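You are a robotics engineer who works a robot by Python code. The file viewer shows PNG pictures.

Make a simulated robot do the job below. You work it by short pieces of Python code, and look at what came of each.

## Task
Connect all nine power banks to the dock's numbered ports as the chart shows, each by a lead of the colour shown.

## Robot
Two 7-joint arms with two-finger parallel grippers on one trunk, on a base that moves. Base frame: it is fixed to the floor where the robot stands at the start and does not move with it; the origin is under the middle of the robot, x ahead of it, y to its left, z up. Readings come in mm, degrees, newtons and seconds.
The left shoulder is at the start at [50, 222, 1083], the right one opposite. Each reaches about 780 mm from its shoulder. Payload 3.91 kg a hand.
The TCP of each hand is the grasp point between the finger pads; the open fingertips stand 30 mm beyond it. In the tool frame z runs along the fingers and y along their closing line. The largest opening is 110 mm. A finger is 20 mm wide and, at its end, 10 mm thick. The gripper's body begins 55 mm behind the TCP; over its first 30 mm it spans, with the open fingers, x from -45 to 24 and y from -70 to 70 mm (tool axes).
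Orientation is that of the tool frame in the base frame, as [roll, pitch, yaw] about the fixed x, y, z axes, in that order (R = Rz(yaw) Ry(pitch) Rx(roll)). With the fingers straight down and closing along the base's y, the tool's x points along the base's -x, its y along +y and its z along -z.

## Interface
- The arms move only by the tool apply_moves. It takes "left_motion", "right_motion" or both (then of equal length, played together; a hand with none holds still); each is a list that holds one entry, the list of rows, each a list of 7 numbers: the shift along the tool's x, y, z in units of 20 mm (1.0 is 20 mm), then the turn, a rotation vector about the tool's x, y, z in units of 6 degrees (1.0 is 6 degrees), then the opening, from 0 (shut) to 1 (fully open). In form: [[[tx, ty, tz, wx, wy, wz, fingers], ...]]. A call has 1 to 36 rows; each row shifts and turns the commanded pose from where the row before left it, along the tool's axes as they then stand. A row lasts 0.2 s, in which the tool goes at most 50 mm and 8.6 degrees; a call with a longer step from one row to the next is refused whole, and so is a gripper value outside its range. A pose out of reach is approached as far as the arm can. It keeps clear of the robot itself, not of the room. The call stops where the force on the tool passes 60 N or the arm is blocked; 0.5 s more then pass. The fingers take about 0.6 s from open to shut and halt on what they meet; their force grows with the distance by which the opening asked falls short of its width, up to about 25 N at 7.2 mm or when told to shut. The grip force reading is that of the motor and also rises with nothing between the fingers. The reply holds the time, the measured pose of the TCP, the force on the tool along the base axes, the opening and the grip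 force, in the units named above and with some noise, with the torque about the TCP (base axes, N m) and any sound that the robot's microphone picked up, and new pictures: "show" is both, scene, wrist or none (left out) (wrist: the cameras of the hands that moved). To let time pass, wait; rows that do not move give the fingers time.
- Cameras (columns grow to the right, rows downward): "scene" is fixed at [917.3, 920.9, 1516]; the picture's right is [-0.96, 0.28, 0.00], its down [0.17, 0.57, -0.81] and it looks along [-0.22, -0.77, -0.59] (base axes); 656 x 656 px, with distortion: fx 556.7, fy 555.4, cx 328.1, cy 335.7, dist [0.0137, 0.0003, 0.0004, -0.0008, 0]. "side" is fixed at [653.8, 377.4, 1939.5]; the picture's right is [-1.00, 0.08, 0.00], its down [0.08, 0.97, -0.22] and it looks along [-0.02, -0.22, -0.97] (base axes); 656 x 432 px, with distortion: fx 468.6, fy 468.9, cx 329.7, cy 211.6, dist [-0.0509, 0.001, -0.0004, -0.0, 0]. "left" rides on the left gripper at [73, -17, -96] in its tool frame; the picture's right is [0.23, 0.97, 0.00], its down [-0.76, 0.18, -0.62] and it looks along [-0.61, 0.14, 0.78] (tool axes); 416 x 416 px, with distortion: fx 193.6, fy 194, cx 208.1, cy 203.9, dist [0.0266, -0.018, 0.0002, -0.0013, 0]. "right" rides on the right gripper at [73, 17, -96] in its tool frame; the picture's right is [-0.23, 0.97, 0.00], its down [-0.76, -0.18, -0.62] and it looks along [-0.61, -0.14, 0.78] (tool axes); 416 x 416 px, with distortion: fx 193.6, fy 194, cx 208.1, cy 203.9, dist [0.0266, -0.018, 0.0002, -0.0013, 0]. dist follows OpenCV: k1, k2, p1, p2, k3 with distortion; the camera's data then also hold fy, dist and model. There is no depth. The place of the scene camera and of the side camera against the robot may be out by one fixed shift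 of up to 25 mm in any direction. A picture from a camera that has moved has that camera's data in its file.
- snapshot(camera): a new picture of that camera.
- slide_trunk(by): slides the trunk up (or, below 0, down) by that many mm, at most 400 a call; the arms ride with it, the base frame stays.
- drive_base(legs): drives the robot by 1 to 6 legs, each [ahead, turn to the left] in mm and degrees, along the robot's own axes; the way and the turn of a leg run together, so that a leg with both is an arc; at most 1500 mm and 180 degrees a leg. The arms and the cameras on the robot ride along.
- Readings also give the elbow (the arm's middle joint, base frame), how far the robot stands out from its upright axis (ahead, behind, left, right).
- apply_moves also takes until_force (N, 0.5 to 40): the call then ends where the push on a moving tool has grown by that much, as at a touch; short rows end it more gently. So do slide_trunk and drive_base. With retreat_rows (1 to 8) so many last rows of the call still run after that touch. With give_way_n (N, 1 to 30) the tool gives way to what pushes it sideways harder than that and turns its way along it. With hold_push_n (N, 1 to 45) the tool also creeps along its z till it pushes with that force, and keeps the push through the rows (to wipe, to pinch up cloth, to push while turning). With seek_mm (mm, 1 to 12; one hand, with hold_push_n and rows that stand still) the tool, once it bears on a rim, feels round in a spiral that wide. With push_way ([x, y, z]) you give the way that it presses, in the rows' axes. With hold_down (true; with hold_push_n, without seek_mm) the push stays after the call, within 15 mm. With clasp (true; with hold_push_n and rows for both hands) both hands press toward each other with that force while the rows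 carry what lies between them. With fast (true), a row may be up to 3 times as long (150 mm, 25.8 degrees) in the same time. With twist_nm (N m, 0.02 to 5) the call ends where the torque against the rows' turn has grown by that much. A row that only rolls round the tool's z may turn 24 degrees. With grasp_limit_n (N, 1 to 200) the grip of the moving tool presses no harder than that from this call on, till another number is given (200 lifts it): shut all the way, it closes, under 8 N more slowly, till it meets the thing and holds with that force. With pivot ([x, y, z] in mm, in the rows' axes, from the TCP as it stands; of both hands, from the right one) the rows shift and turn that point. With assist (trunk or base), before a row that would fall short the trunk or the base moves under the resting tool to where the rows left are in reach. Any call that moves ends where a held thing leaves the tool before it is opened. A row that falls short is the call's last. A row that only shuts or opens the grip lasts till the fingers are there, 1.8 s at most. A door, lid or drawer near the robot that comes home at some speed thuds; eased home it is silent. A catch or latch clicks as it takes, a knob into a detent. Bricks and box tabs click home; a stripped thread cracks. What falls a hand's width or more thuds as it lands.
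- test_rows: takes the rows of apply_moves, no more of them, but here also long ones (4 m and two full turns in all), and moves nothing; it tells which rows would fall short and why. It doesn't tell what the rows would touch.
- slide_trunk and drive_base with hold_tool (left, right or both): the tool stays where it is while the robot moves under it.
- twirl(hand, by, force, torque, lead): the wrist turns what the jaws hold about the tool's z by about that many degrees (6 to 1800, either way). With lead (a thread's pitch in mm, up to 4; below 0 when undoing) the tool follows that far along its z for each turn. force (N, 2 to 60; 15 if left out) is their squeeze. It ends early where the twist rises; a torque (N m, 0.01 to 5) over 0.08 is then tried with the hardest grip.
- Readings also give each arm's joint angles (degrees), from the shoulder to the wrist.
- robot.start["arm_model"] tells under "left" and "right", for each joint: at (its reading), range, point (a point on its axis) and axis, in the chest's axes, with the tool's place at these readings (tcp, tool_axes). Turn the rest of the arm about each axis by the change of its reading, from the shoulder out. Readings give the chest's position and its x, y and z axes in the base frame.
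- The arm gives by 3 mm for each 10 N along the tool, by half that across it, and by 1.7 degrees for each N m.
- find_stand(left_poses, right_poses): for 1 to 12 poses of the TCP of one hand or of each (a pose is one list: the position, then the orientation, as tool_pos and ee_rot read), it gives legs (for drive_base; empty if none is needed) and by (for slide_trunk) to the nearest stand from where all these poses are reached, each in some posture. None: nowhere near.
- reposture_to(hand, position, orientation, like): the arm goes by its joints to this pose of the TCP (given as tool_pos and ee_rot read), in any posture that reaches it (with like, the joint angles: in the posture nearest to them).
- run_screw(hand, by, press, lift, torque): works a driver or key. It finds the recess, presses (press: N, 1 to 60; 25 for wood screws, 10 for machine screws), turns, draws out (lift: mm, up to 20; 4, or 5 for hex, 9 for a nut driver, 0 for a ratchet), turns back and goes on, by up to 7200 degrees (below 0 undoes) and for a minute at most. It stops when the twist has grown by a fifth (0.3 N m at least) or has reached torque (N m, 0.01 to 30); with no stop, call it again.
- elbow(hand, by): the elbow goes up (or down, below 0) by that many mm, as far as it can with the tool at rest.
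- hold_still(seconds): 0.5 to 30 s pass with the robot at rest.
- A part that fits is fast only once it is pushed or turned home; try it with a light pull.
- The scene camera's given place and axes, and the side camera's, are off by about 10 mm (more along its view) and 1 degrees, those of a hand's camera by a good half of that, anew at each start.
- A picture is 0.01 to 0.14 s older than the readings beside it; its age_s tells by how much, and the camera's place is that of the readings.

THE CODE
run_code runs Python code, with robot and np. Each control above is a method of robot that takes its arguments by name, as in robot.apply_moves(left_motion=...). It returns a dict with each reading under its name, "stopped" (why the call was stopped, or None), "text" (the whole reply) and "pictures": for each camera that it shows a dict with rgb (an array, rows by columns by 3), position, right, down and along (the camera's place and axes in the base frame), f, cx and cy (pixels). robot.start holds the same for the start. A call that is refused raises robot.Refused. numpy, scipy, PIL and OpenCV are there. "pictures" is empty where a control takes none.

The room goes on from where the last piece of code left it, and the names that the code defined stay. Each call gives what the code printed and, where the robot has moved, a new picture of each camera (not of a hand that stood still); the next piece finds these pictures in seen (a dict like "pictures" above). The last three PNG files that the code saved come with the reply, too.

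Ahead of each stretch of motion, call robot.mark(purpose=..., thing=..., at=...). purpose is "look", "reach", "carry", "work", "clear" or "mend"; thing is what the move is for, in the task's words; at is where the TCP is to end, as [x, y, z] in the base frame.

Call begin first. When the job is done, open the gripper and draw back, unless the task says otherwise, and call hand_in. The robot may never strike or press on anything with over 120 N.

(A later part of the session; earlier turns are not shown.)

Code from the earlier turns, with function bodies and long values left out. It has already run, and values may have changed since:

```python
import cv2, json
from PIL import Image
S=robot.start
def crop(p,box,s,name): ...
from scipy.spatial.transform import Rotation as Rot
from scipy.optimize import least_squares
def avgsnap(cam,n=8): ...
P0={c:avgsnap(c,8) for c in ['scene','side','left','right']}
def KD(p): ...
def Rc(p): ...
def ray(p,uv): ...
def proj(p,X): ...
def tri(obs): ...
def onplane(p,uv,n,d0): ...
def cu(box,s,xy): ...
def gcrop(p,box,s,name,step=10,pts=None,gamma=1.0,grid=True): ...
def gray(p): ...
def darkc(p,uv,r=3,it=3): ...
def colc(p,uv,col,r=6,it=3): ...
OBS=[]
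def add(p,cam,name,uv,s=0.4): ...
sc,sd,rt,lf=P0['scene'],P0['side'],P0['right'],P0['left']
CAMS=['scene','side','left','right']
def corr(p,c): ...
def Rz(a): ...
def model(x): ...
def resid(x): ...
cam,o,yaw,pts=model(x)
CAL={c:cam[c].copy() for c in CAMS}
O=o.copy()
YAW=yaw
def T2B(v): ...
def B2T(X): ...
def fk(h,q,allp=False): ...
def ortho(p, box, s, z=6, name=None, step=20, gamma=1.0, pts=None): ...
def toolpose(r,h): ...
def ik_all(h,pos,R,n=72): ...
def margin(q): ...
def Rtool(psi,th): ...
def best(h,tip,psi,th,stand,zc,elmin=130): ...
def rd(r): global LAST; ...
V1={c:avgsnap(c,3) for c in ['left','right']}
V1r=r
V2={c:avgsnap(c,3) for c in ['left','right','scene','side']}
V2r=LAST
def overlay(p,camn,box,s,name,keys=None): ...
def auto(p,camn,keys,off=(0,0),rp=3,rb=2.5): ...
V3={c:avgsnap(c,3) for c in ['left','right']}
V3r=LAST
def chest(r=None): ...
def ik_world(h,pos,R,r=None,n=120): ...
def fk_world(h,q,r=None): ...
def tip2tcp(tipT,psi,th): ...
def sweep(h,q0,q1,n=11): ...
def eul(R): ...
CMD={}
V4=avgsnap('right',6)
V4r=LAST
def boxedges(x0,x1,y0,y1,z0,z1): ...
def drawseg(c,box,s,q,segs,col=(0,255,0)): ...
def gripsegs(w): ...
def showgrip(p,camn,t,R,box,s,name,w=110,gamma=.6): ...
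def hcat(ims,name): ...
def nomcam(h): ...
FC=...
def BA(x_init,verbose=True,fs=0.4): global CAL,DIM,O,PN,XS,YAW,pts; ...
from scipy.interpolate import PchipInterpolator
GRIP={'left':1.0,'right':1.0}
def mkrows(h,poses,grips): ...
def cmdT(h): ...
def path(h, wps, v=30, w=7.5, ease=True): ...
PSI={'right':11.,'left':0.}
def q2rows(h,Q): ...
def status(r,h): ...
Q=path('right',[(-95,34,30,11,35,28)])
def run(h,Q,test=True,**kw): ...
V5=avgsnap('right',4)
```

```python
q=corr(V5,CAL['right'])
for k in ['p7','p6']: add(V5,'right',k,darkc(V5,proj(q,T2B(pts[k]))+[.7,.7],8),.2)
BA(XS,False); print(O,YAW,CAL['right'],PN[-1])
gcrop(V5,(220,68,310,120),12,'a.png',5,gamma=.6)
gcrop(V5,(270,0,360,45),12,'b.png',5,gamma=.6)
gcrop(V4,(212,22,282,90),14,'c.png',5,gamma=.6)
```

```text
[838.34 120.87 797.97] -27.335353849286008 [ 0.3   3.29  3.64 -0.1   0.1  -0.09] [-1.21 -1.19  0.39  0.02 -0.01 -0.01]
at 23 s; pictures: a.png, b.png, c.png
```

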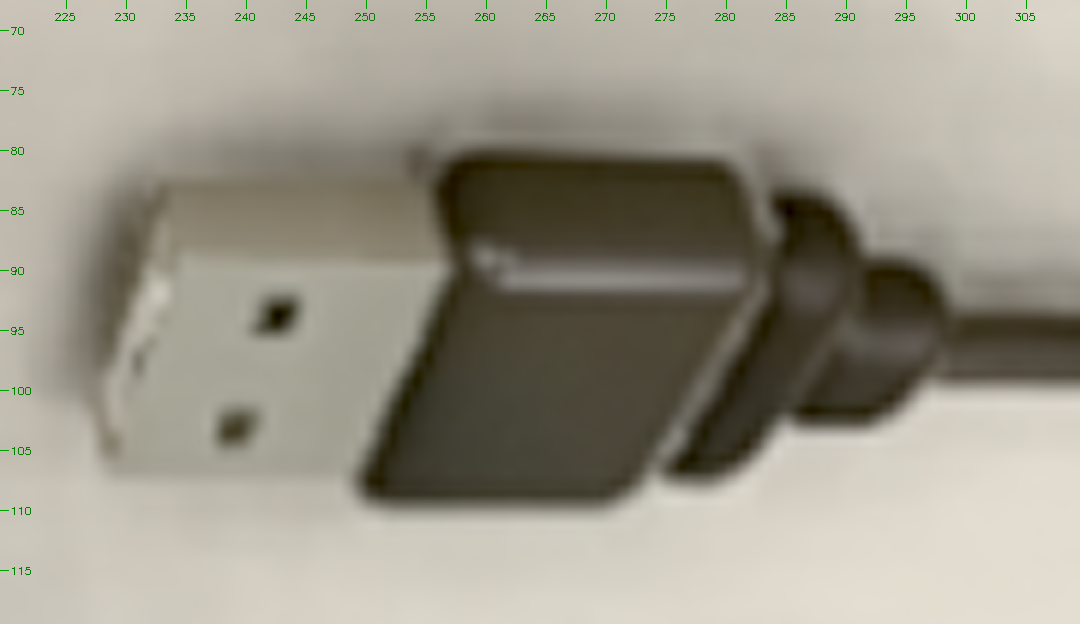

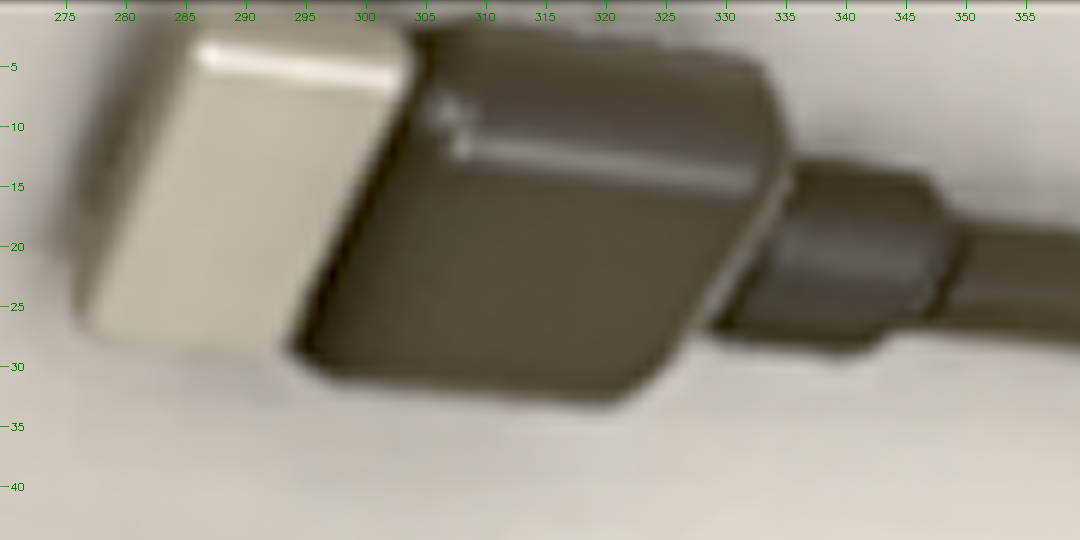

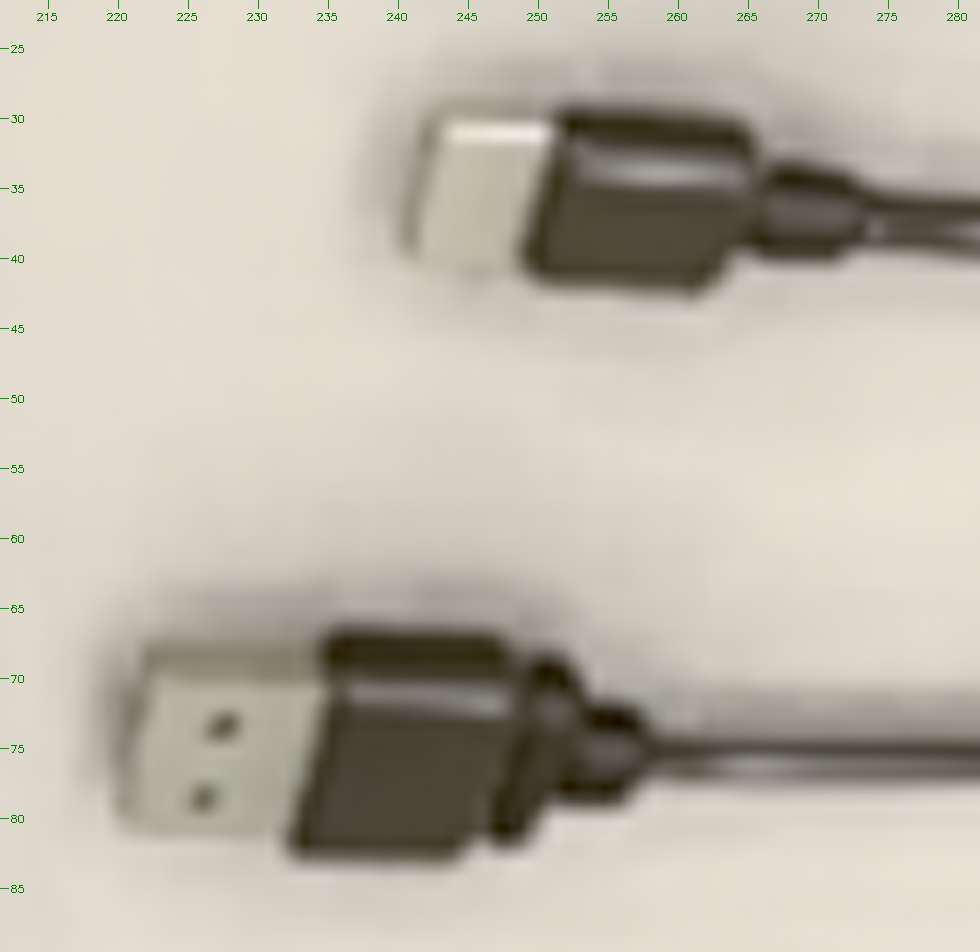

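```python
def camq(p,camn):
    hp=[];
    for ob in OBS:
        if ob[1] in('left','right') and not any(ob[0] is a for a in hp): hp.append(ob[0])
    c=CAL[camn].copy()
    for i,a in enumerate(hp):
        if a is p and i<len(PN): c=c+PN[i]
    return corr(p,c)
q4,q5=camq(V4,'right'),camq(V5,'right')
for a,b in [((227.5,73.3),(242.7,93.7)),((226.1,78.6),(239,103.1))]:
    X=tri([(q4,a),(q5,b)]); print(B2T(X[0]),X[1], B2T(onplane(q5,b,[0,0,1],O[2]+6)))
_d=np.array([[x,y,z] for x in(0,.5,1) for y in(0,.5,1) for z in(0,.5,1) if max(x,y,z)==1],float); _d/=np.linalg.norm(_d,axis=1)[:,None]
_sg=np.array([[x,y,z] for x in(-1,1) for y in(-1,1) for z in(-1,1)],float)
def rbox(x0,x1,w,hh,r,y=0,z=0):
    half=np.array([(x1-x0)/2,w/2,hh/2]); r=np.minimum(np.ones(3)*r,half)
    return (( (half-r)[None,None]+_d[None]*r)*_sg[:,None]).reshape(-1,3)+[(x0+x1)/2,y,z]
SH={'A':dict(L=14.5,W=15,H=7.5,r=1.5,ml=12,mw=12,mh=4.5),'C':dict(L=14,W=9,H=5,r=1.5,ml=7.5,mw=8.3,mh=2.5)}
def plugparts(k,sh=None):
    s=sh or SH[k]; L=s['L']
    if k=='A': return [('metal',rbox(0,s['ml'],s['mw'],s['mh'],.2)),('body',rbox(-L,0,s['W'],s['H'],s['r'])),('tail',rbox(-L-s.get('cl',4.7),-L-.6,s.get('cw',13),s.get('ch',6.5),2)),('tail',rbox(-L-s.get('rl',11),-L-4,s.get('rw',6.5),s.get('rh',5.5),2)),('tail',rbox(-L-20,-L-10,3,3,1.5))]
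    return [('metal',rbox(0,s['ml'],s['mw'],s['mh'],[.1,1.2,1.2])),('body',rbox(-L,0,s['W'],s['H'],s['r'])),('tail',rbox(-L-s.get('rl',7.5),-L-.3,s.get('rw',4.7),s.get('rh',4.5),2)),('tail',rbox(-L-16,-L-6,3,3,1.5))]
def polycov(uv,box,sig):
    # soft coverage of the convex hull of uv
    x0,y0,x1,y1=box; hull=cv2.convexHull(uv.astype(np.float32),returnPoints=False).ravel(); H=uv[hull]
    e=np.roll(H,-1,0)-H; ln=np.linalg.norm(e,axis=1); k=ln>1e-4; n=np.c_[e[k,1],-e[k,0]]/ln[k,None]; H=H[k]
    if ((H.mean(0)-H)*n).sum(1).mean()>0: n=-n
    xs=x0+(np.arange((x1-x0)*2)+.5)/2-.5; ys=y0+(np.arange((y1-y0)*2)+.5)/2-.5
    d=(xs[None,:,None]*n[:,0]+ys[:,None,None]*n[:,1]-(H*n).sum(1)).max(2)
    return np.clip(.5-d*2,0,1).astype(np.float32)
def render(q,parts,box,sig=.6):
    # parts: (label, points in q's frame); painted in the given order
    labs={}; 
    for lab,P in parts:
        c=polycov(proj(q,P),box,sig)
        for k in labs: labs[k]=labs[k]*(1-c)
        labs[lab]=labs.get(lab,0)+c
    out={}
    for k,v in labs.items():
        v=cv2.GaussianBlur(v,(0,0),sig*2); out[k]=cv2.resize(v,(v.shape[1]//2,v.shape[0]//2),interpolation=cv2.INTER_AREA)
    return out
def placed(q,k,pos,R,sh=None):
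    P=[(l,p@R.T+pos) for l,p in plugparts(k,sh)]
    return sorted(P,key=lambda a:-((q['position']-a[1].mean(0))@R[:,0]*np.sign(1)*0+abs((a[1].mean(0)-q['position'])@R[:,0])) if a[0]!='metal' else -1e9)
def fitres(q,parts,box,wmask,sig):
    L=render(q,parts,box,sig); x0,y0,x1,y1=box
    im=np.asarray(q.get('f32',q['rgb']),np.float32)[y0:y1,x0:x1]
    bg=1-sum(L.values()); yy,xx=np.mgrid[y0:y1,x0:x1]
    halo=cv2.GaussianBlur(1-bg,(0,0),3)
    A=np.stack([bg,bg*(xx-xx.mean())/20,bg*(yy-yy.mean())/20,bg*halo]+list(L.values()),-1)[wmask>0]; B=im[wmask>0]
    co=np.linalg.solve(A.T@A+1e-3*np.eye(A.shape[1]),A.T@B); return (A@co-B).ravel()
def bbox(q,P,m=4):
    uv=proj(q,P); H,W=q['rgb'].shape[:2]
    return (max(0,int(uv[:,0].min())-m),max(0,int(uv[:,1].min())-m),min(W,int(uv[:,0].max())+m+2),min(H,int(uv[:,1].max())+m+2))
def roi(q,k,pos,R,m=3):
    P=np.vstack([p for l,p in plugparts(k)[:-1]])@R.T+pos; box=bbox(q,P,m+1)
    c=polycov(proj(q,P),box,0)[::2,::2]; return box,cv2.dilate((c>0).astype(np.uint8),cv2.getStructuringElement(cv2.MORPH_ELLIPSE,(2*m+1,2*m+1)))
def showfit(q,parts,box,s=10,m=6,gamma=.7):
    b=(box[0]-m,box[1]-m,box[2]+m,box[3]+m); c=gcrop(q,b,s,None,10,gamma=gamma)
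    for l,P in parts:
        uv=proj(q,P); H=cv2.convexHull(uv.astype(np.float32))[:,0]; cv2.polylines(c,[(((H-[b[0],b[1]]+.5)*s-.5)*16).astype(np.int32)],True,(0,255,0) if l!='metal' else (255,0,255),1,cv2.LINE_AA,4)
    return c
def lsq(f,x0,step,**kw):
    x0=np.array(x0,float);step=np.array(step,float)
    def J(x): return np.array([(f(x+np.eye(len(x))[i]*step[i])-f(x-np.eye(len(x))[i]*step[i]))/(2*step[i]) for i in range(len(x))]).T
    return least_squares(f,x0,jac=J,x_scale=step,max_nfev=kw.pop('n',25),**kw)
def tpose(X,Y,Z,psi,pit=0,roll=0): return T2B([X,Y,Z]),Rz(YAW+psi)@Rot.from_euler('yx',[pit,roll],degrees=True).as_matrix()
ims=[]
for k,x0,keys in [('A',[-130,62.5,-97],['L','W','H','r','cl','cw','rl','rw']),('C',[-166,72.5,-99],['L','W','H','r','rl','rw'])]:
    df=dict(cl=4.7,cw=13,rl=11 if k=='A' else 7.5,rw=6.5 if k=='A' else 4.7); df.update(SH[k])
    ros=[roi(q,k,*tpose(x0[0],x0[1],3.5,x0[2]),m=5) for q in(q4,q5)]
    def f(x):
        sh=dict(df); sh.update(zip(keys,x[6:])); out=[]
        for i,q in enumerate((q4,q5)):
            pos,R=tpose(x[0]+i*x[4],x[1]+i*x[5],sh['H']/2+x[3],x[2]); out.append(fitres(q,placed(q,k,pos,R,sh),*ros[i],.55))
        return np.r_[np.concatenate(out),x[3]*300,x[4]*100,x[5]*100]
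    s=lsq(f,x0+[0,0,0]+[df[a] for a in keys],[.1]*(6+len(keys)),loss='soft_l1',f_scale=15); x=s.x
    print(k,x[:6],dict(zip(keys,x[6:].round(2)))); sh=dict(df); sh.update(zip(keys,x[6:]))
    for i,q in enumerate((q4,q5)): ims.append(showfit(q,placed(q,k,*tpose(x[0]+i*x[4],x[1]+i*x[5],sh['H']/2+x[3],x[2]),sh),ros[i][0],7))
    globals()['sh'+k]=sh
hcat(ims[:2],'a.png');hcat(ims[2:],'b.png')
```

```text
[-125.85   57.87   -0.22] [array([ 0.2, -0.3]), array([-0.5,  0.5])] [-132.25   55.83    6.  ]
[-120.31   56.65    0.5 ] [array([ 0.1, -0.1]), array([-0.2,  0.1])] [-126.21   54.82    6.  ]
A [-126.55   62.64  -97.17    0.26   -1.14   -0.29] {'L': np.float64(15.87), 'W': np.float64(16.7), 'H': np.float64(6.54), 'r': np.float64(3.27), 'cl': np.float64(3.8), 'cw': np.float64(13.13), 'rl': np.float64(10.8), 'rw': np.float64(6.58)}
C [-156.51   75.43  -94.39  -13.29   -2.14    1.44] {'L': np.float64(22.23), 'W': np.float64(2.73), 'H': np.float64(17.06), 'r': np.float64(11.03), 'rl': np.float64(-16.72), 'rw': np.float64(-0.06)}
at 23 s; pictures: a.png, b.png
```

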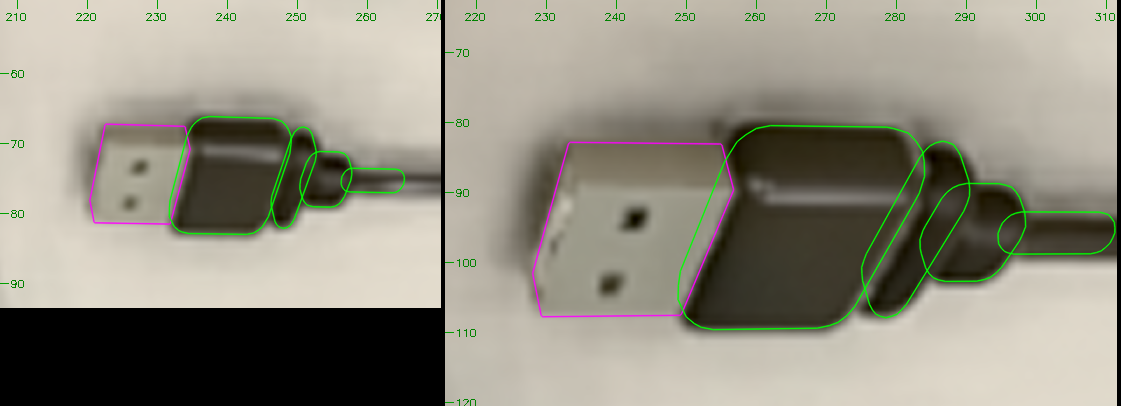

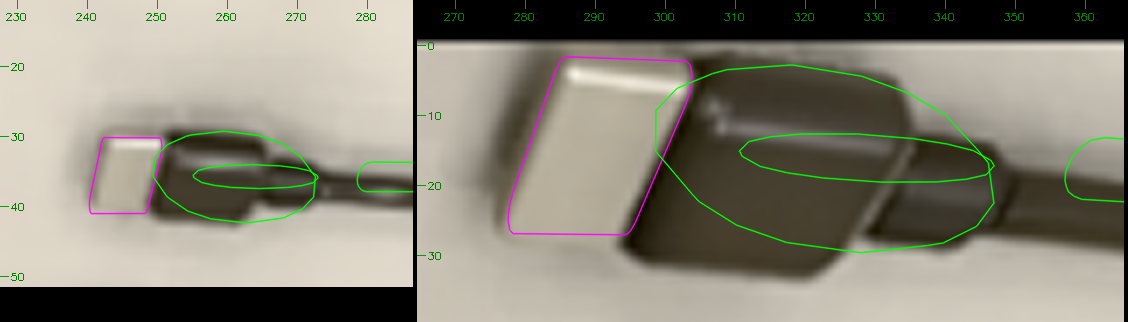

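```python
SH['A'].update(L=15,W=15.5,H=7.5,r=1.7,cl=4.5,cw=13,rl=11.3,rw=6.6)
def camtool(h): return corr(nomcam(h),CAL[h])
def tool_from_cam(q,h):
    m=camtool(h); R=Rc(q)@Rc(m).T; return q['position']-R@m['position'],R
def cam_from_tool(p,h,t,R):
    m=camtool(h); q=dict(p); q['position']=t+R@m['position']; q['right'],q['down'],q['along']=(R@Rc(m)).T; return q
def poseT(t,R):
    Rt=Rz(YAW).T@R; psi=np.degrees(np.arctan2(-Rt[0,1],Rt[1,1])); f=np.array([np.cos(np.radians(psi)),np.sin(np.radians(psi)),0])
    return np.r_[B2T(t+30*R[:,2]),psi,np.degrees(np.arctan2(Rt[:,2]@f,-Rt[2,2])),np.degrees(np.arcsin(Rt[2,1]))]
def fingerparts(w):
    out=[]
    for s in(-1,1):
        out+=[rbox(-9.6,9.6,3,70,.05,y=s*(w/2+1.5),z=-5),rbox(-10,10,7,60,2,y=s*(w/2+6.5),z=0),rbox(-11,11,11,55,2,y=s*(w/2+8.5),z=-22)]
    return out
def fingermask(q,t,R,w,box,dil=1):
    c=sum(polycov(proj(q,P@R.T+t),box,0)[::2,::2] for P in fingerparts(w))>0
    return cv2.dilate(c.astype(np.uint8),np.ones((2*dil+1,2*dil+1),np.uint8)) if dil else c.astype(np.uint8)
def fit_table(q,k,g,tool=None,w=None,sig=.55,name=None,m=4):
    x=np.array(g,float); z=SH[k]['H']/2
    for it,sg in enumerate((1.5,sig)):
        box,mk=roi(q,k,*tpose(x[0],x[1],z,x[2]),m=m+2-2*it)
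        if tool is not None: mk=mk*(1-fingermask(q,*tool,w,box,2))
        qq=q
        if it==0: qq=dict(q); qq['f32']=cv2.GaussianBlur(np.asarray(q.get('f32',q['rgb']),np.float32),(0,0),1.4)
        f=lambda x:fitres(qq,placed(q,k,*tpose(x[0],x[1],z,x[2])),box,mk,sg)
        s=lsq(f,x,[.15,.15,.5],loss='soft_l1',f_scale=15); x=s.x
    im=showfit(q,placed(q,k,*tpose(x[0],x[1],z,x[2])),box,int(np.clip(480/(box[2]-box[0]+12),5,14)))
    if name: Image.fromarray(im).save(name)
    return x,np.sqrt((s.fun**2).mean()),im
t5=tool_from_cam(q5,'right'); print('tool by cam',poseT(*t5),'cmd',cmdT('right'))
a=fit_table(q5,'A',[-59,40.5,11],t5,28); b=fit_table(q4,'A',[-59,40.5,11]); c=fit_table(camq(V3['right'],'right'),'A',[-59,40.5,11]); d=fit_table(corr(sc,CAL['scene']),'A',[-59,40.5,11])
for v in(a,b,c,d): print(v[:2])
hcat([a[2],b[2]],'a.png');hcat([c[2],d[2]],'b.png')
e=[fit_table(q,'C',[-162,72.5,-99]) for q in(q4,q5)]; print([v[:2] for v in e]); hcat([v[2] for v in e],'c.png')
```

```text
tool by cam [-84.21  34.69  24.29  10.9   34.99   0.24] cmd [-83.88  35.42  26.48  10.98  35.  ]
(array([-59.15,  39.98,   9.36]), np.float64(16.42520361181439))
(array([-57.46,  40.23,  10.64]), np.float64(9.521472424211058))
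(array([-58.33,  40.06,  10.58]), np.float64(8.44912770314978))
(array([-57.35,  40.31,  10.78]), np.float64(13.18508434852617))
[(array([-161.52,   73.4 ,  -97.87]), np.float64(16.101032160731886)), (array([-162.29,   73.72,  -97.89]), np.float64(21.513117161375813))]
at 23 s; pictures: a.png, b.png, c.png
```

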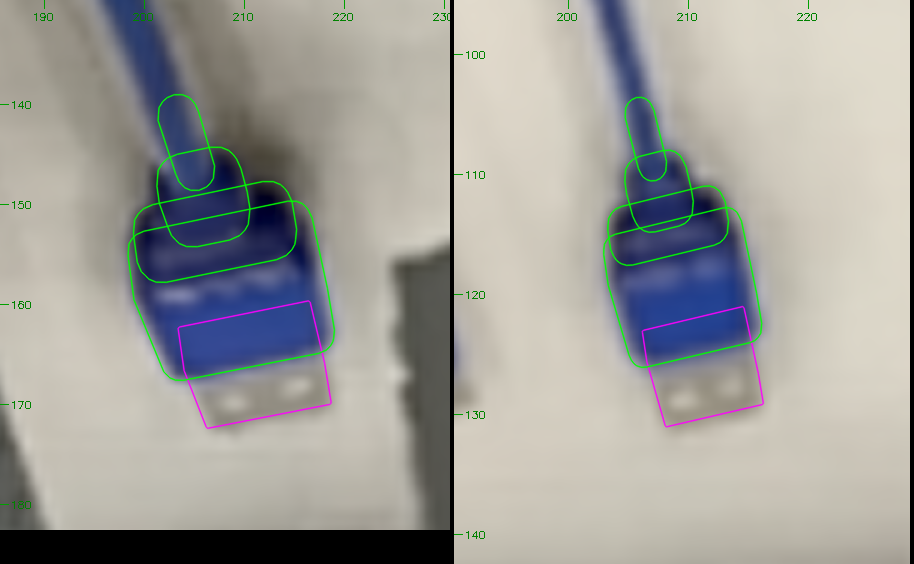

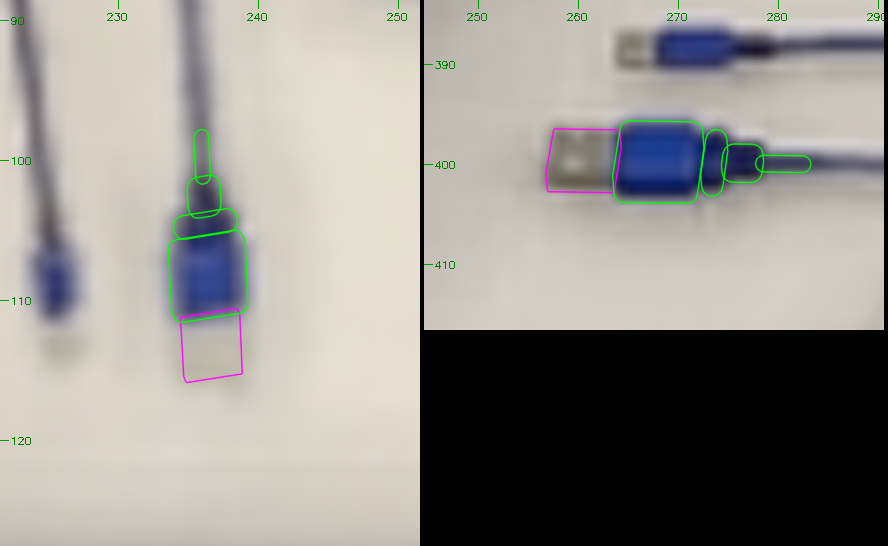

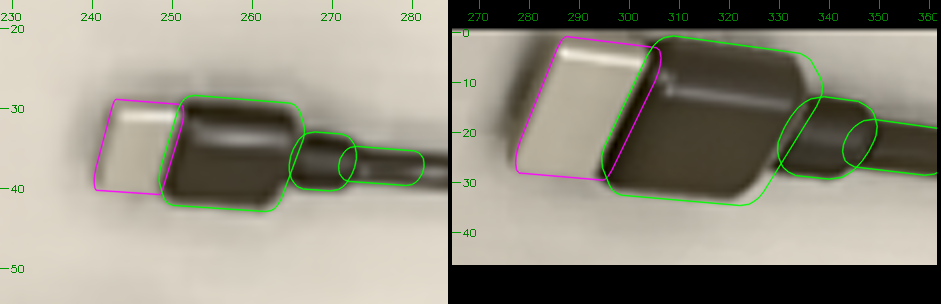

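```python
SH['C'].update(L=13.2,W=8.7,H=4.7,r=1.4,rl=8,rw=4.7)
g=np.array([-67.9,38.3,9.5,10.5,35,28])
Q=np.vstack([path('right',[g],v=5,ease=False)]+[g-[0,0,.5*i,0,0,0] for i in range(1,13)]+[g-[0,0,5,0,0,0]])
r=run('right',Q,until_force=2,retreat_rows=1)
print(r['text'])
V6=avgsnap('right',4); V6r=LAST
print(poseT(*tool_from_cam(corr(V6,CAL['right']),'right')))
gcrop(V6,(160,120,260,220),9,'b.png')
```

```text
t=26.9 right cmd [-67.9  38.3   4.5  10.5  35. ] meas-cmd [-0.9  0.9  5.1] [ 0.1  0.1 -0.2] F [ 0.2  0.7 -0.8] w 28.0 gf 0.0 q [74, 14, -115, 83, 36, -61, 101] stop: None
time: 26.9
left_tool_pos: [545.9, 440.6, 1398.7]
left_ee_rot: [-180.0, 0.1, 168.0]
left_force: [-0.3, 0.2, 0.7]
left_wrist_torque: [-0.02, -0.04, 0.01]
left_grip_width: 110.1
left_grip_force: 0.3
left_joint angles: [156.4, 36.7, -94.6, 96.4, -29.3, 115.3, -107.6]
left_elbow: [513.6, 690.8, 1449.5]
right_tool_pos: [778.8, 192.3, 832.1]
right_ee_rot: [179.8, 34.9, 162.9]
right_force: [0.5, 0.5, -0.8]
right_wrist_torque: [0.0, -0.04, 0.0]
right_grip_width: 28.0
right_grip_force: 0.0
right_joint angles: [74.0, 14.0, -114.6, 83.1, 35.9, -61.3, 101.3]
right_elbow: [549.2, 7.7, 1129.5]
right joints allow a turn about the tool's z of: [130.0, -290.0]
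a touch in row 12; it went on from row 18
trunk travel left (down, up): [-463.0, 20.0]
robot x, y, heading: [283.5, 347.9, -12.0]
stands out: [543.0, 293.0, 447.0, 346.0]
chest position: [284.7, 346.4, 1221.5]
chest axes: [[0.9782, -0.2076, 0.0], [0.2076, 0.9782, 0.0], [0.0, 0.0, 1.0]]
stops so far: 2
[-68.12  39.19   9.77  10.4   35.01   0.11]
at 27 s; pictures: scene, right, side, b.png
```

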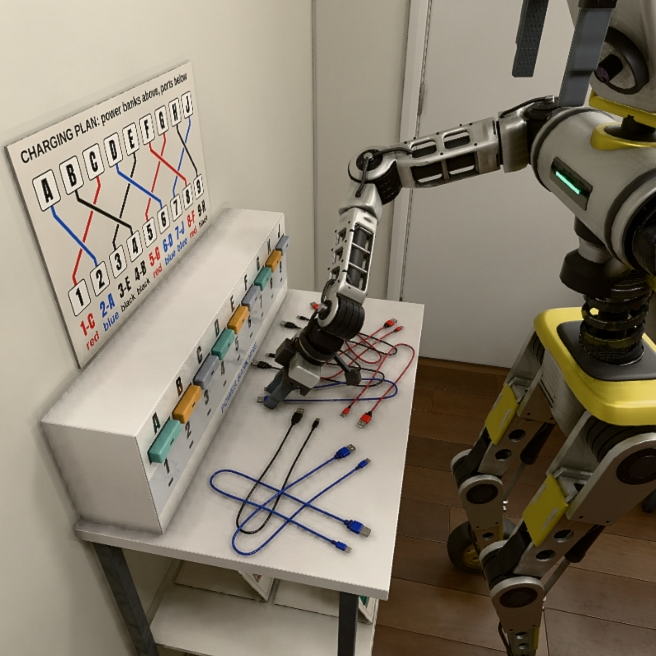

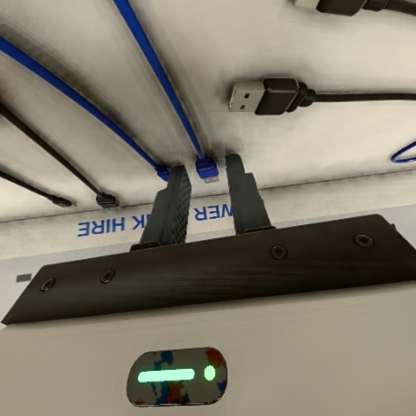

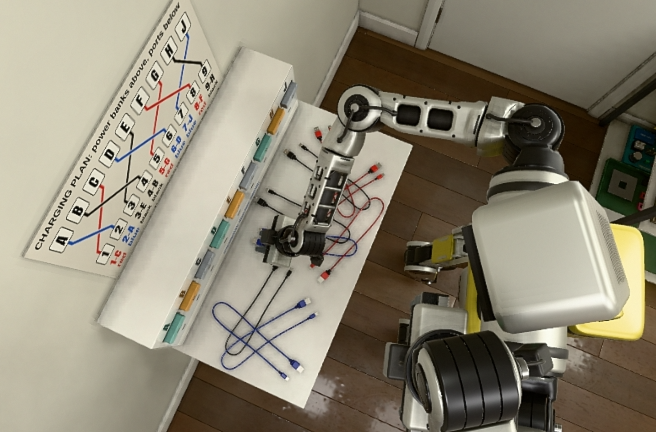

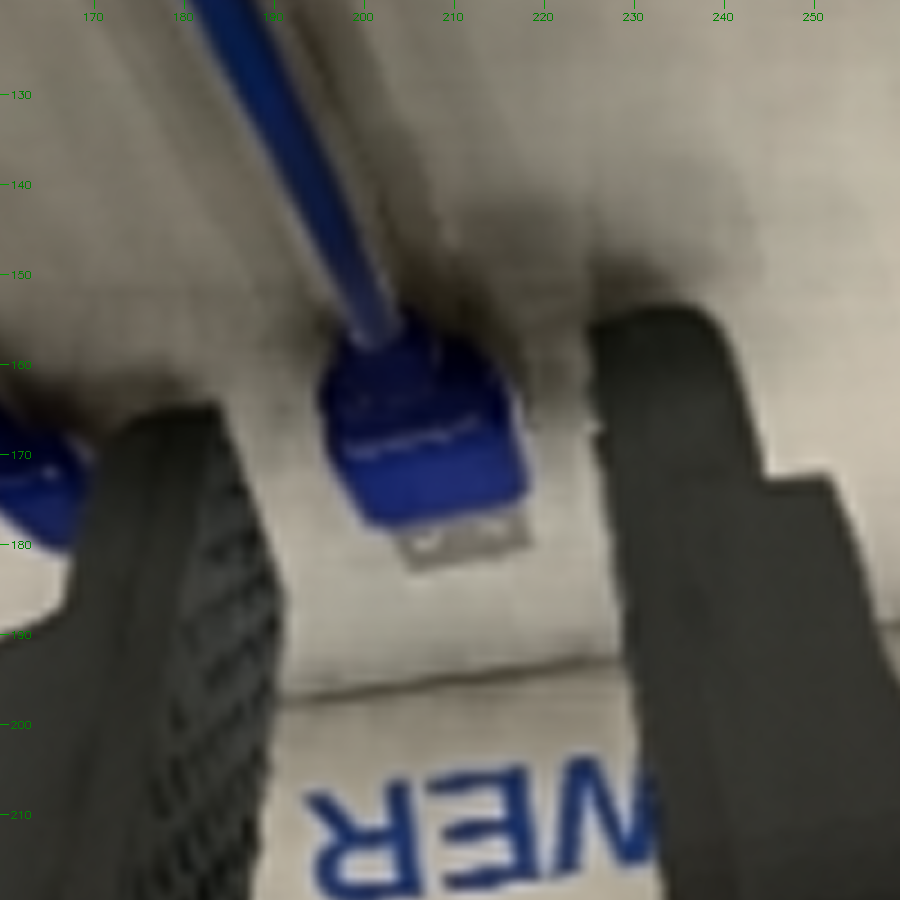

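```python
CMD['right']=toolpose(V6r,'right')
FS=3.0
def faceimg(q,Y0=-345,Y1=345,Z0=-5,Z1=135,X=0,s=FS,mask=None):
    W=int((Y1-Y0)*s);H=int((Z1-Z0)*s); jj,ii=np.meshgrid(np.arange(W),np.arange(H))
    G=T2B(np.c_[np.full(W*H,X),(Y1-jj/s).ravel(),(Z1-ii/s).ravel()])
    d=(G-q['position'])@Rc(q); uv=proj(q,G).astype(np.float32); bad=(d[:,2]<10)|(np.hypot(d[:,0],d[:,1])>1.6*d[:,2]); uv[bad]=-100; uv=uv.reshape(H,W,2)
    im=cv2.remap(np.asarray(q.get('f32',q['rgb']),np.float32),uv[...,0],uv[...,1],cv2.INTER_CUBIC)
    ok=np.ones(q['rgb'].shape[:2],np.float32) if mask is None else 1.-mask.astype(np.float32)
    return im,cv2.remap(ok,uv[...,0],uv[...,1],cv2.INTER_LINEAR)>0.99
def handmask(q,h,w):
    m=camtool(h); box=(0,0,416,416); c=np.zeros((416,416),np.uint8)
    for P in fingerparts(w)+[rbox(-14,14,16,10,.1,y=s*(w/2+8),z=-48) for s in(-1,1)]:
        cv2.fillConvexPoly(c,np.round(cv2.convexHull(proj(m,P).astype(np.float32))[:,0]).astype(np.int32),1)
    poly={'right':[(0,320),(42,263),(378,212),(416,250),(416,416),(0,416)],'left':[(0,227),(10,226),(376,279),(416,325),(416,416),(0,416)]}[h]
    cv2.fillPoly(c,[np.array(poly,np.int32)],1)
    return cv2.dilate(c,np.ones((5,5),np.uint8))
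im4,ok4=faceimg(q4,mask=handmask(q4,'right',110)); im5,ok5=faceimg(q5,mask=handmask(q5,'right',28))
q6=corr(V6,CAL['right']); im6,ok6=faceimg(q6,mask=handmask(q6,'right',28))
v=np.vstack([a*(0.4+0.6*b[...,None]) for a,b in((im4,ok4),(im5,ok5),(im6,ok6))]); Image.fromarray(cv2.resize(np.clip(v,0,255).astype(np.uint8),None,fx=.7,fy=.7,interpolation=cv2.INTER_AREA)).save('a.png')
t6=tool_from_cam(q6,'right'); a=fit_table(q6,'A',[-58,40.2,10.5],t6,28,name='b.png'); print(a[:2],poseT(*t6))
```

```text
(array([-53.19,  40.71,   7.69]), np.float64(16.02223651137125)) [-68.12  39.19   9.77  10.4   35.01   0.11]
at 27 s; pictures: a.png, b.png
```

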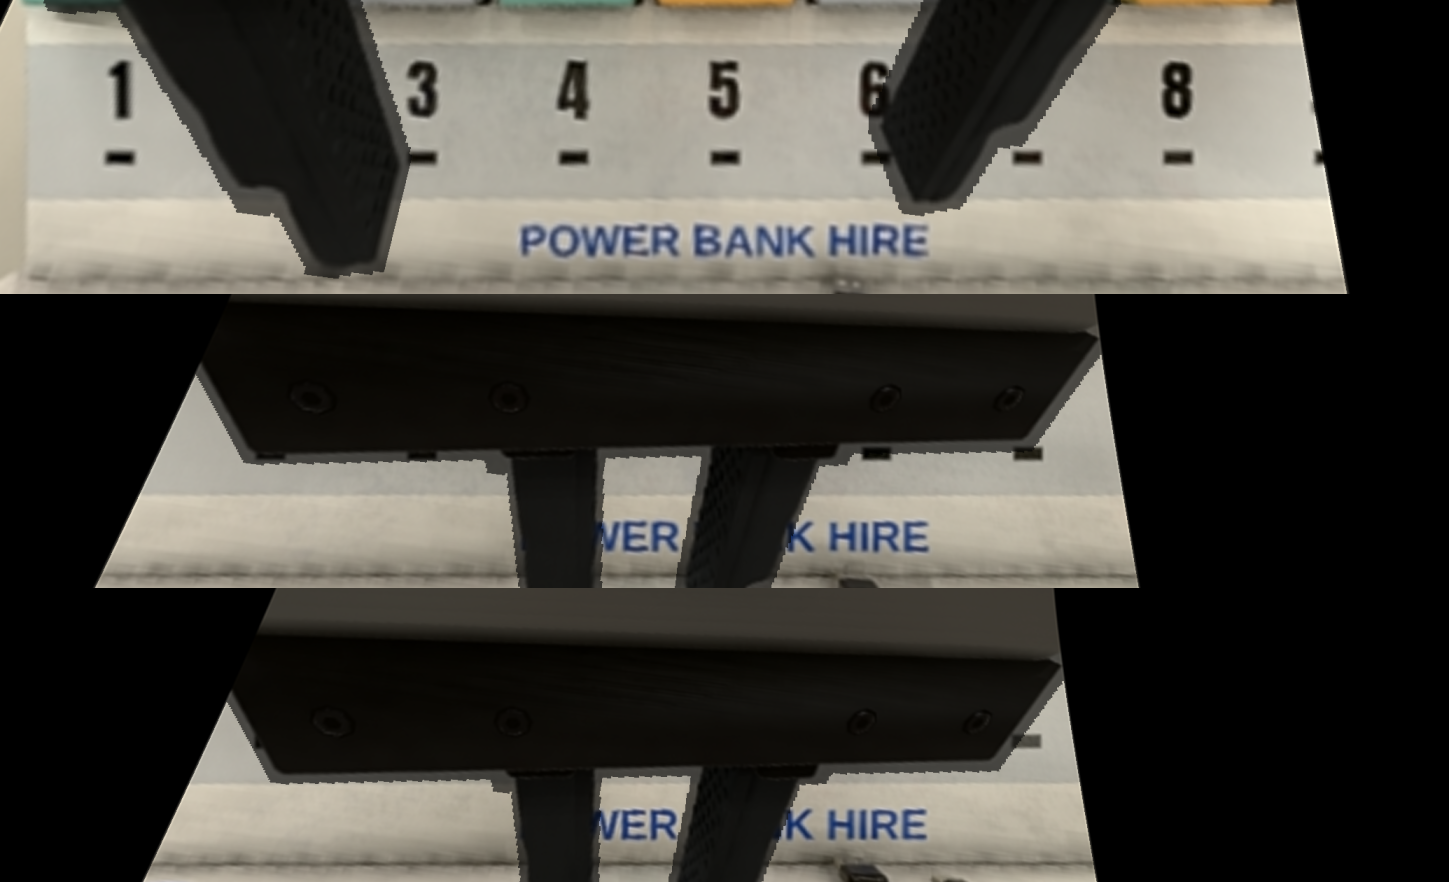

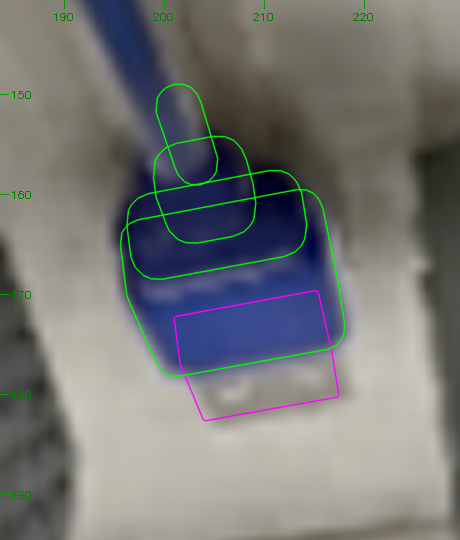

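```python
REF={}  # name -> dict(c=(X,Y,Z), half=(hy,hz), img)
def patch(q,c,half,s=3.,mask=None):
    im,ok=faceimg(q,c[1]-half[0],c[1]+half[0],c[2]-half[1],c[2]+half[1],c[0],s,mask); return im,ok
def addref(name,q,c,half,mask=None):
    im,ok=patch(q,c,half,mask=mask)
    if ok.mean()>0.98: REF[name]=dict(c=np.array(c,float),half=half,img=im[...,1].copy()); return True
    return False
m4=handmask(q4,'right',110)
for k in range(1,10): addref('d%d'%k,q4,(0,(5-k)*72,92.5),(11,17),m4)
for i,Y in enumerate([82,58,34,6,-22,-56,-82]): addref('t%d'%i,q4,(0,Y,20),(15,11),m4)
def synth(w,hh,half,s=3.):
    yy,zz=np.meshgrid(np.arange(int(2*half[0]*s))/s-half[0],np.arange(int(2*half[1]*s))/s-half[1])
    a=np.clip((w/2-np.abs(yy))*s+.5,0,1)*np.clip((hh/2-np.abs(zz))*s+.5,0,1); return cv2.GaussianBlur((180-160*a).astype(np.float32),(0,0),.6*s)
for k in range(1,10):
    REF['p%d'%k]=dict(c=np.array([0,(5-k)*72,60.]),half=(10,6),img=synth(13.4,5.6,(10,6)))
    REF['b%d'%k]=dict(c=np.array([-16,(5-k)*72,145.]),half=(8,5),img=synth(9.6,3.6,(8,5)))
print(list(REF))
def match(q,name,mask,sr=5,s=3.,minok=.7):
    f=REF[name]; c=f['c']; hy,hz=f['half']
    d=(T2B(c)-q['position'])@Rc(q)
    if d[2]<40 or np.hypot(d[0],d[1])>1.35*d[2]: return None
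    im,ok=patch(q,c,(hy+sr,hz+sr),mask=mask); g=im[...,1]; T=f['img']; n=int(sr*s)
    okc=ok[n:n+T.shape[0],n:n+T.shape[1]]
    if okc.mean()<minok: return None
    okf=ok.astype(np.float32); one=np.ones_like(T); cc=lambda a,b:cv2.matchTemplate(np.ascontiguousarray(a,np.float32),np.ascontiguousarray(b,np.float32),cv2.TM_CCORR).astype(float)
    g=g-g[ok].mean(); T=T-T.mean()
    N=cc(okf,one)+1e-6; sg=cc(g*okf,one); st=cc(okf,T); v1=cc(g*g*okf,one)-sg*sg/N; v2=cc(okf,T*T)-st*st/N
    ncc=(cc(g*okf,T)-sg*st/N)/np.sqrt(np.maximum(v1*v2,1e-6)); ncc[N<minok*T.size*.9]=-1
    i,j=np.unravel_index(ncc.argmax(),ncc.shape)
    if min(i,j)==0 or i==ncc.shape[0]-1 or j==ncc.shape[1]-1: return None
    w=ncc[i-1:i+2,j-1:j+2]
    if w.min()<-.5: return None
    gx=np.array([w[1,2]-w[1,0],w[2,1]-w[0,1]])/2; Hs=np.array([[w[1,2]+w[1,0]-2*w[1,1],(w[2,2]+w[0,0]-w[0,2]-w[2,0])/4],[0,w[2,1]+w[0,1]-2*w[1,1]]]);Hs[1,0]=Hs[0,1]
    o=-np.linalg.solve(Hs,gx); dy=-(j+o[0]-n)/s; dz=-(i+o[1]-n)/s
    return proj(q,T2B(c+[0,dy,dz])),ncc[i,j],okc.mean(),(dy,dz)
def localize(p,h,w,q0=None,sp=1.2,sr_=.1,skip=(),thr=.9,verbose=True,extra=()):
    q0=q0 or corr(p,CAL[h]); mask=handmask(p,h,w); q=q0
    for it in range(2):
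        ob=[]
        for n in REF:
            if n in skip: continue
            m=match(q,n,mask,sr=5 if it==0 else 2,minok=.95 if n[0] in 'pb' else .7)
            if m and m[1]>thr: ob.append((n,m[0],.15 if m[1]>.96 and m[2]>.95 else .3,m[1]))
        if not ob:
            if verbose: print('no features')
            return q0,[]
        X=T2B(np.array([REF[o[0]]['c'] for o in ob])); U=np.array([o[1] for o in ob]); sg=np.array([o[2] for o in ob])[:,None]
        f=lambda c:np.r_[((proj(corr(q0,c),X)-U)/sg).ravel(),c[:3]/sp,c[3:]/sr_]
        s=least_squares(f,np.zeros(6),loss='soft_l1',f_scale=1.5); q=corr(q0,s.x)
    if verbose:
        e=proj(q,X)-U; print(' loc',' '.join('%s(%.2f %.1f %.1f)'%(o[0],o[3],*a) for o,a in zip(ob,e)),'| shift',((q['position']-q0['position'])@Rz(YAW)).round(2),s.x[3:].round(2))
    return q,ob
for V,w in((V4,110),(V5,28),(V6,28)):
    q,ob=localize(V,'right',w); t=tool_from_cam(q,'right'); print(poseT(*t))
    print('   B1A',fit_table(q,'A',[-58,40.2,10.5],t,w)[0],'K3A',fit_table(q,'A',[-127.5,62.6,-97],t,w)[0])
print(fit_table(corr(sc,CAL['scene']),'A',[-127.5,62.6,-97])[0],fit_table(corr(sd,CAL['side']),'A',[-127.5,62.6,-97])[0],fit_table(camq(V3['right'],'right'),'A',[-127.5,62.6,-97])[0])
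```

```text
['d1', 'd3', 'd4', 'd5', 'd8', 't0', 't1', 't2', 't3', 't4', 't5', 't6', 'p1', 'b1', 'p2', 'b2', 'p3', 'b3', 'p4', 'b4', 'p5', 'b5', 'p6', 'b6', 'p7', 'b7', 'p8', 'b8', 'p9', 'b9']
 loc d1(1.00 -0.0 -0.0) d3(1.00 -0.0 -0.0) d4(1.00 -0.0 0.0) d5(1.00 -0.0 0.0) d8(1.00 0.0 0.0) t0(1.00 -0.0 0.0) t1(1.00 -0.0 0.0) t2(1.00 -0.0 0.0) t3(1.00 -0.0 0.0) t4(1.00 -0.0 0.0) t5(1.00 -0.0 0.0) t6(1.00 0.0 0.0) p1(0.98 0.0 -0.0) p4(0.98 0.0 0.0) p5(0.98 0.1 -0.0) b6(0.99 -0.0 -0.0) p7(0.98 0.1 -0.0) p8(0.98 -0.1 -0.0) b8(0.99 -0.0 -0.0) | shift [-0.17 -0.03 -0.25] [-0.01 -0.03  0.04]
[-152.65   20.25  123.16   10.87   34.96    0.01]
   B1A [-57.42  40.26  10.65] K3A [-126.9    63.24  -97.95]
 loc t2(0.95 -0.1 -0.0) t5(0.97 0.0 -0.0) t6(0.94 0.0 0.1) | shift [ 0.2  -0.93 -0.59] [ 0.01 -0.02 -0.  ]
[-84.01  34.75  25.13  10.88  35.     0.24]
   B1A [-57.36  40.13   9.23] K3A [-126.83   63.63  -97.46]
 loc t2(0.93 -0.1 0.0) t5(0.97 0.0 -0.0) t6(0.93 0.0 -0.0) | shift [ 0.18 -0.65 -1.8 ] [ 0.03 -0.01  0.02]
[-67.97  38.53   7.9   10.38  34.98   0.13]
   B1A [-56.97  39.85   7.43] K3A [-126.78   63.51  -97.6 ]
[-127.16   62.47  -98.92] [-127.37   62.64  -98.49] [-127.43   63.    -97.53]
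at 27 s; pictures: none, as the robot has not moved
```

```python
c=cmdT('right'); g=np.r_[c[:3]+[.8,-.3,-1.6],c[3],35]
r=run('right',[np.r_[g,24],np.r_[g,20],np.r_[g,0]])
V7=avgsnap('right',4)
q7,ob=localize(V7,'right',r['right_grip_width']); t7=tool_from_cam(q7,'right'); print(poseT(*t7))
a=fit_table(q7,'A',[-57,40,10.4],name=None); print(a[:2])
hcat([a[2],gcrop(V7,(175,140,245,205),8,None,gamma=.6)],'a.png')
```

```text
t=27.6 right cmd [-68.02  38.96   7.92  10.35  35.  ] meas-cmd [-1.7  0.3  0.3] [-0.3 -0.1  0.1] F [-0.7  0.7  1.8] w 14.8 gf 25.3 q [74, 14, -115, 83, 36, -62, 101] stop: None
 loc t5(0.97 -0.0 -0.0) t6(0.93 0.0 0.0) | shift [-0.47 -0.91 -0.8 ] [ 0.02 -0.02  0.01]
[-68.76  38.51   7.59  10.48  35.07  -0.16]
(array([-36.87,  38.98,   0.39]), np.float64(24.248973228398587))
at 28 s; pictures: scene, right, side, a.png
```

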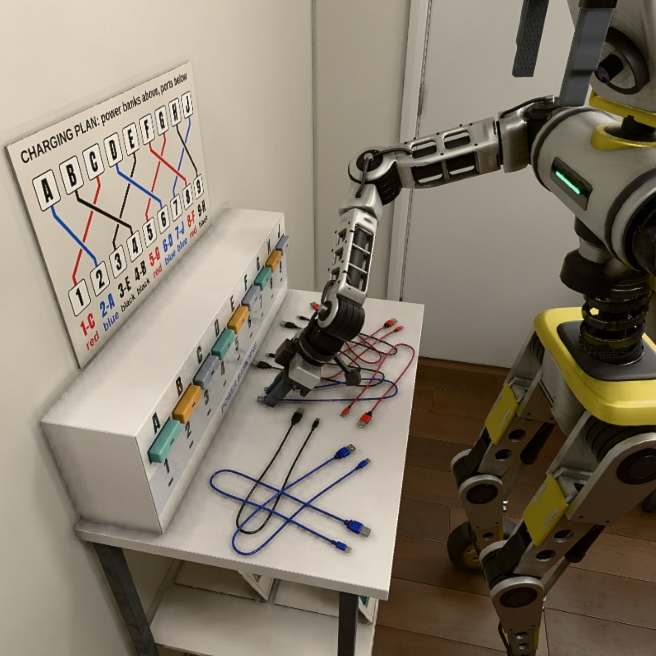

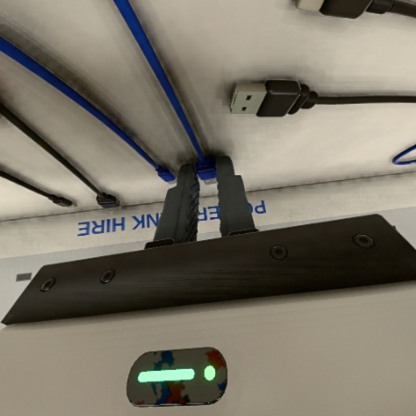

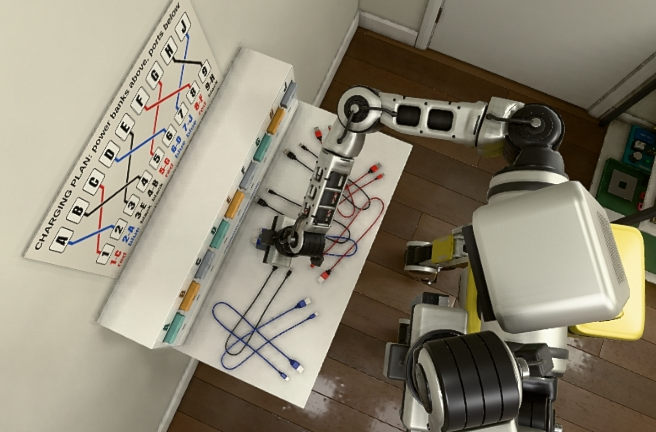

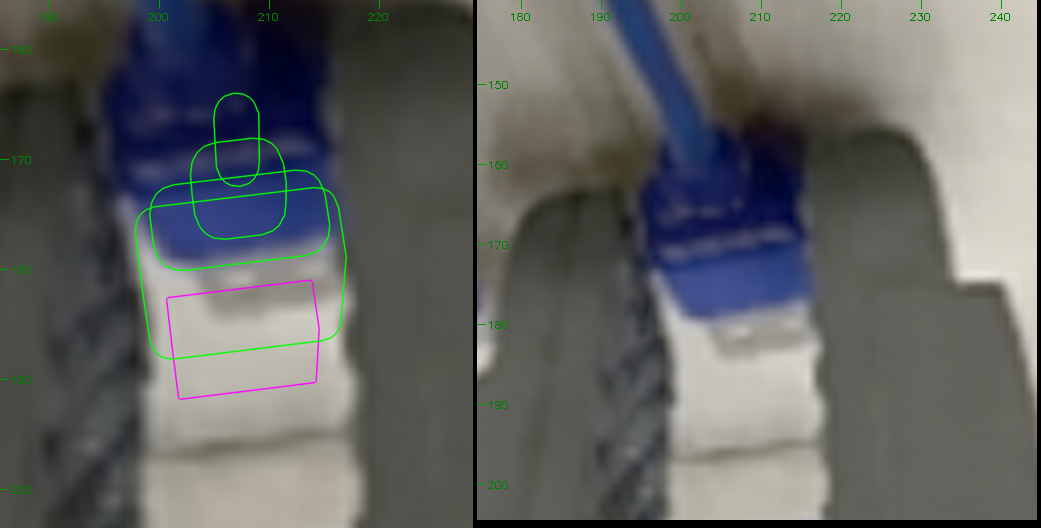

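```python
def rtop(x0,x1,w,hh,r):
    return np.array([[x,y,hh/2] for x in(x0+r*.35,x1-r*.1) for y in(-w/2+r*.35,w/2-r*.35)],float)
_pp=plugparts
def placed(q,k,pos,R,sh=None):
    s=sh or SH[k]; P=_pp(k,sh); cam=(q['position']-pos)@R
    body=[P[1],('top',rtop(-s['L'],0,s['W'],s['H'],s['r']))]; tail=P[2:-1]+[('cable',P[-1][1])]
    seq=[P[0]]+body+tail if cam[0]<-s['L'] else (tail[::-1]+body+[P[0]] if cam[0]>0 else [P[0]]+tail[::-1]+body)
    return [(l,p@R.T+pos) for l,p in seq]
def inhand_pose(v,th):
    ct,st=np.cos(np.radians(th)),np.sin(np.radians(th)); B=np.array([[-ct,0,st],[0,1,0],[-st,0,-ct]]).T
    return np.array([0,0,30.])+B@v[:3],B@Rot.from_euler('zyx',[v[4],v[3],0],degrees=True).as_matrix()
def fit_hand(p,h,k,th,w,v0,sig,blur=.55,name=None):
    # v=(ahead, left, up of the body's front from the fingertips' middle, pitch (nose down +), yaw)
    q=camtool(h); q['rgb']=p['rgb']; q['f32']=p.get('f32',p['rgb']); v0=np.array(v0,float); v=v0.copy(); sig=np.array(sig,float)
    for it in range(2):
        box,mk=roi(q,k,*inhand_pose(v,th),m=4)
        fm=sum(polycov(proj(q,P),box,0)[::2,::2] for P in fingerparts(w+0.4))>0
        mk=mk*(1-cv2.dilate(fm.astype(np.uint8),np.ones((3,3),np.uint8)))
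        uv=proj(q,inhand_pose(v,th)[0]+inhand_pose(v,th)[1]@[-SH[k]['L']-4,0,0]); yy=np.arange(box[1],box[3]); mk[yy<uv[1]-1]=0
        f=lambda v:np.r_[fitres(q,placed(q,k,*inhand_pose(v,th)),box,mk,blur)/25,(v-v0)/sig]
        s=lsq(f,v,[.1,.1,.1,.4,.4],loss='soft_l1',f_scale=1.0); v=s.x
    parts=placed(q,k,*inhand_pose(v,th)); im=showfit(q,parts+[('f',P) for P in fingerparts(w+.4)[::3]],box,11,gamma=.6)
    if name: Image.fromarray(im).save(name)
    return v,im
v7,im=fit_hand(V7,'right','A',35,14.8,[11.5,0,-3.85,0,0],[3,1,.05,.05,1]); print(v7)
v7b,im2=fit_hand(V7,'right','A',35,14.8,[11.5,0,-3.85,0,0],[5,1,5,5,3]); print(v7b)
hcat([im,im2],'a.png')
# shape and table height from all views of the near black lead
q5l=localize(V5,'right',28,verbose=False)[0];q6l=localize(V6,'right',28,verbose=False)[0]
views=[camq(V3['right'],'right'),q4,q5l,q6l,corr(sc,CAL['scene'])]
for k,x0,keys in [('A',[-127,63,-97.7],['L','W','H','cl','cw','rl','rw']),('C',[-162,73.5,-98],['L','W','H','rl','rw'])]:
    df=dict(SH[k]); vs=views if k=='A' else views[:3]+views[4:]
    ros=[roi(q,k,*tpose(x0[0],x0[1],df['H']/2,x0[2]),m=3) for q in vs]
    def f(x):
        sh=dict(df); sh.update(zip(keys,x[4:])); pos,R=tpose(x[0],x[1],x[3],x[2])
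        return np.concatenate([fitres(q,placed(q,k,pos,R,sh),*ros[i],.55) for i,q in enumerate(vs)])
    s=lsq(f,x0+[df['H']/2]+[df[a] for a in keys],[.1,.1,.3]+[.1]*(1+len(keys)),loss='soft_l1',f_scale=15); x=s.x
    print(k,x[:4],dict(zip(keys,x[4:].round(2).tolist()))); sh=dict(df); sh.update(zip(keys,x[4:]))
    hcat([showfit(q,placed(q,k,*tpose(x[0],x[1],x[3],x[2]),sh),ros[i][0],6) for i,q in enumerate(vs) if i in(1,2,3)],'b.png' if k=='A' else 'c.png')
```

```text
[12.24  0.14 -3.85  0.   -0.77]
[11.93 -0.48 -3.54 -5.23 -0.77]
A [-127.09   62.49  -97.63    3.92] {'L': 14.95, 'W': 15.36, 'H': 5.97, 'cl': 5.33, 'cw': 13.1, 'rl': 12.15, 'rw': 6.94}
C [-162.03   72.77  -97.9     2.92] {'L': 13.95, 'W': 8.62, 'H': 4.28, 'rl': 8.7, 'rw': 4.97}
at 28 s; pictures: a.png, b.png, c.png
```

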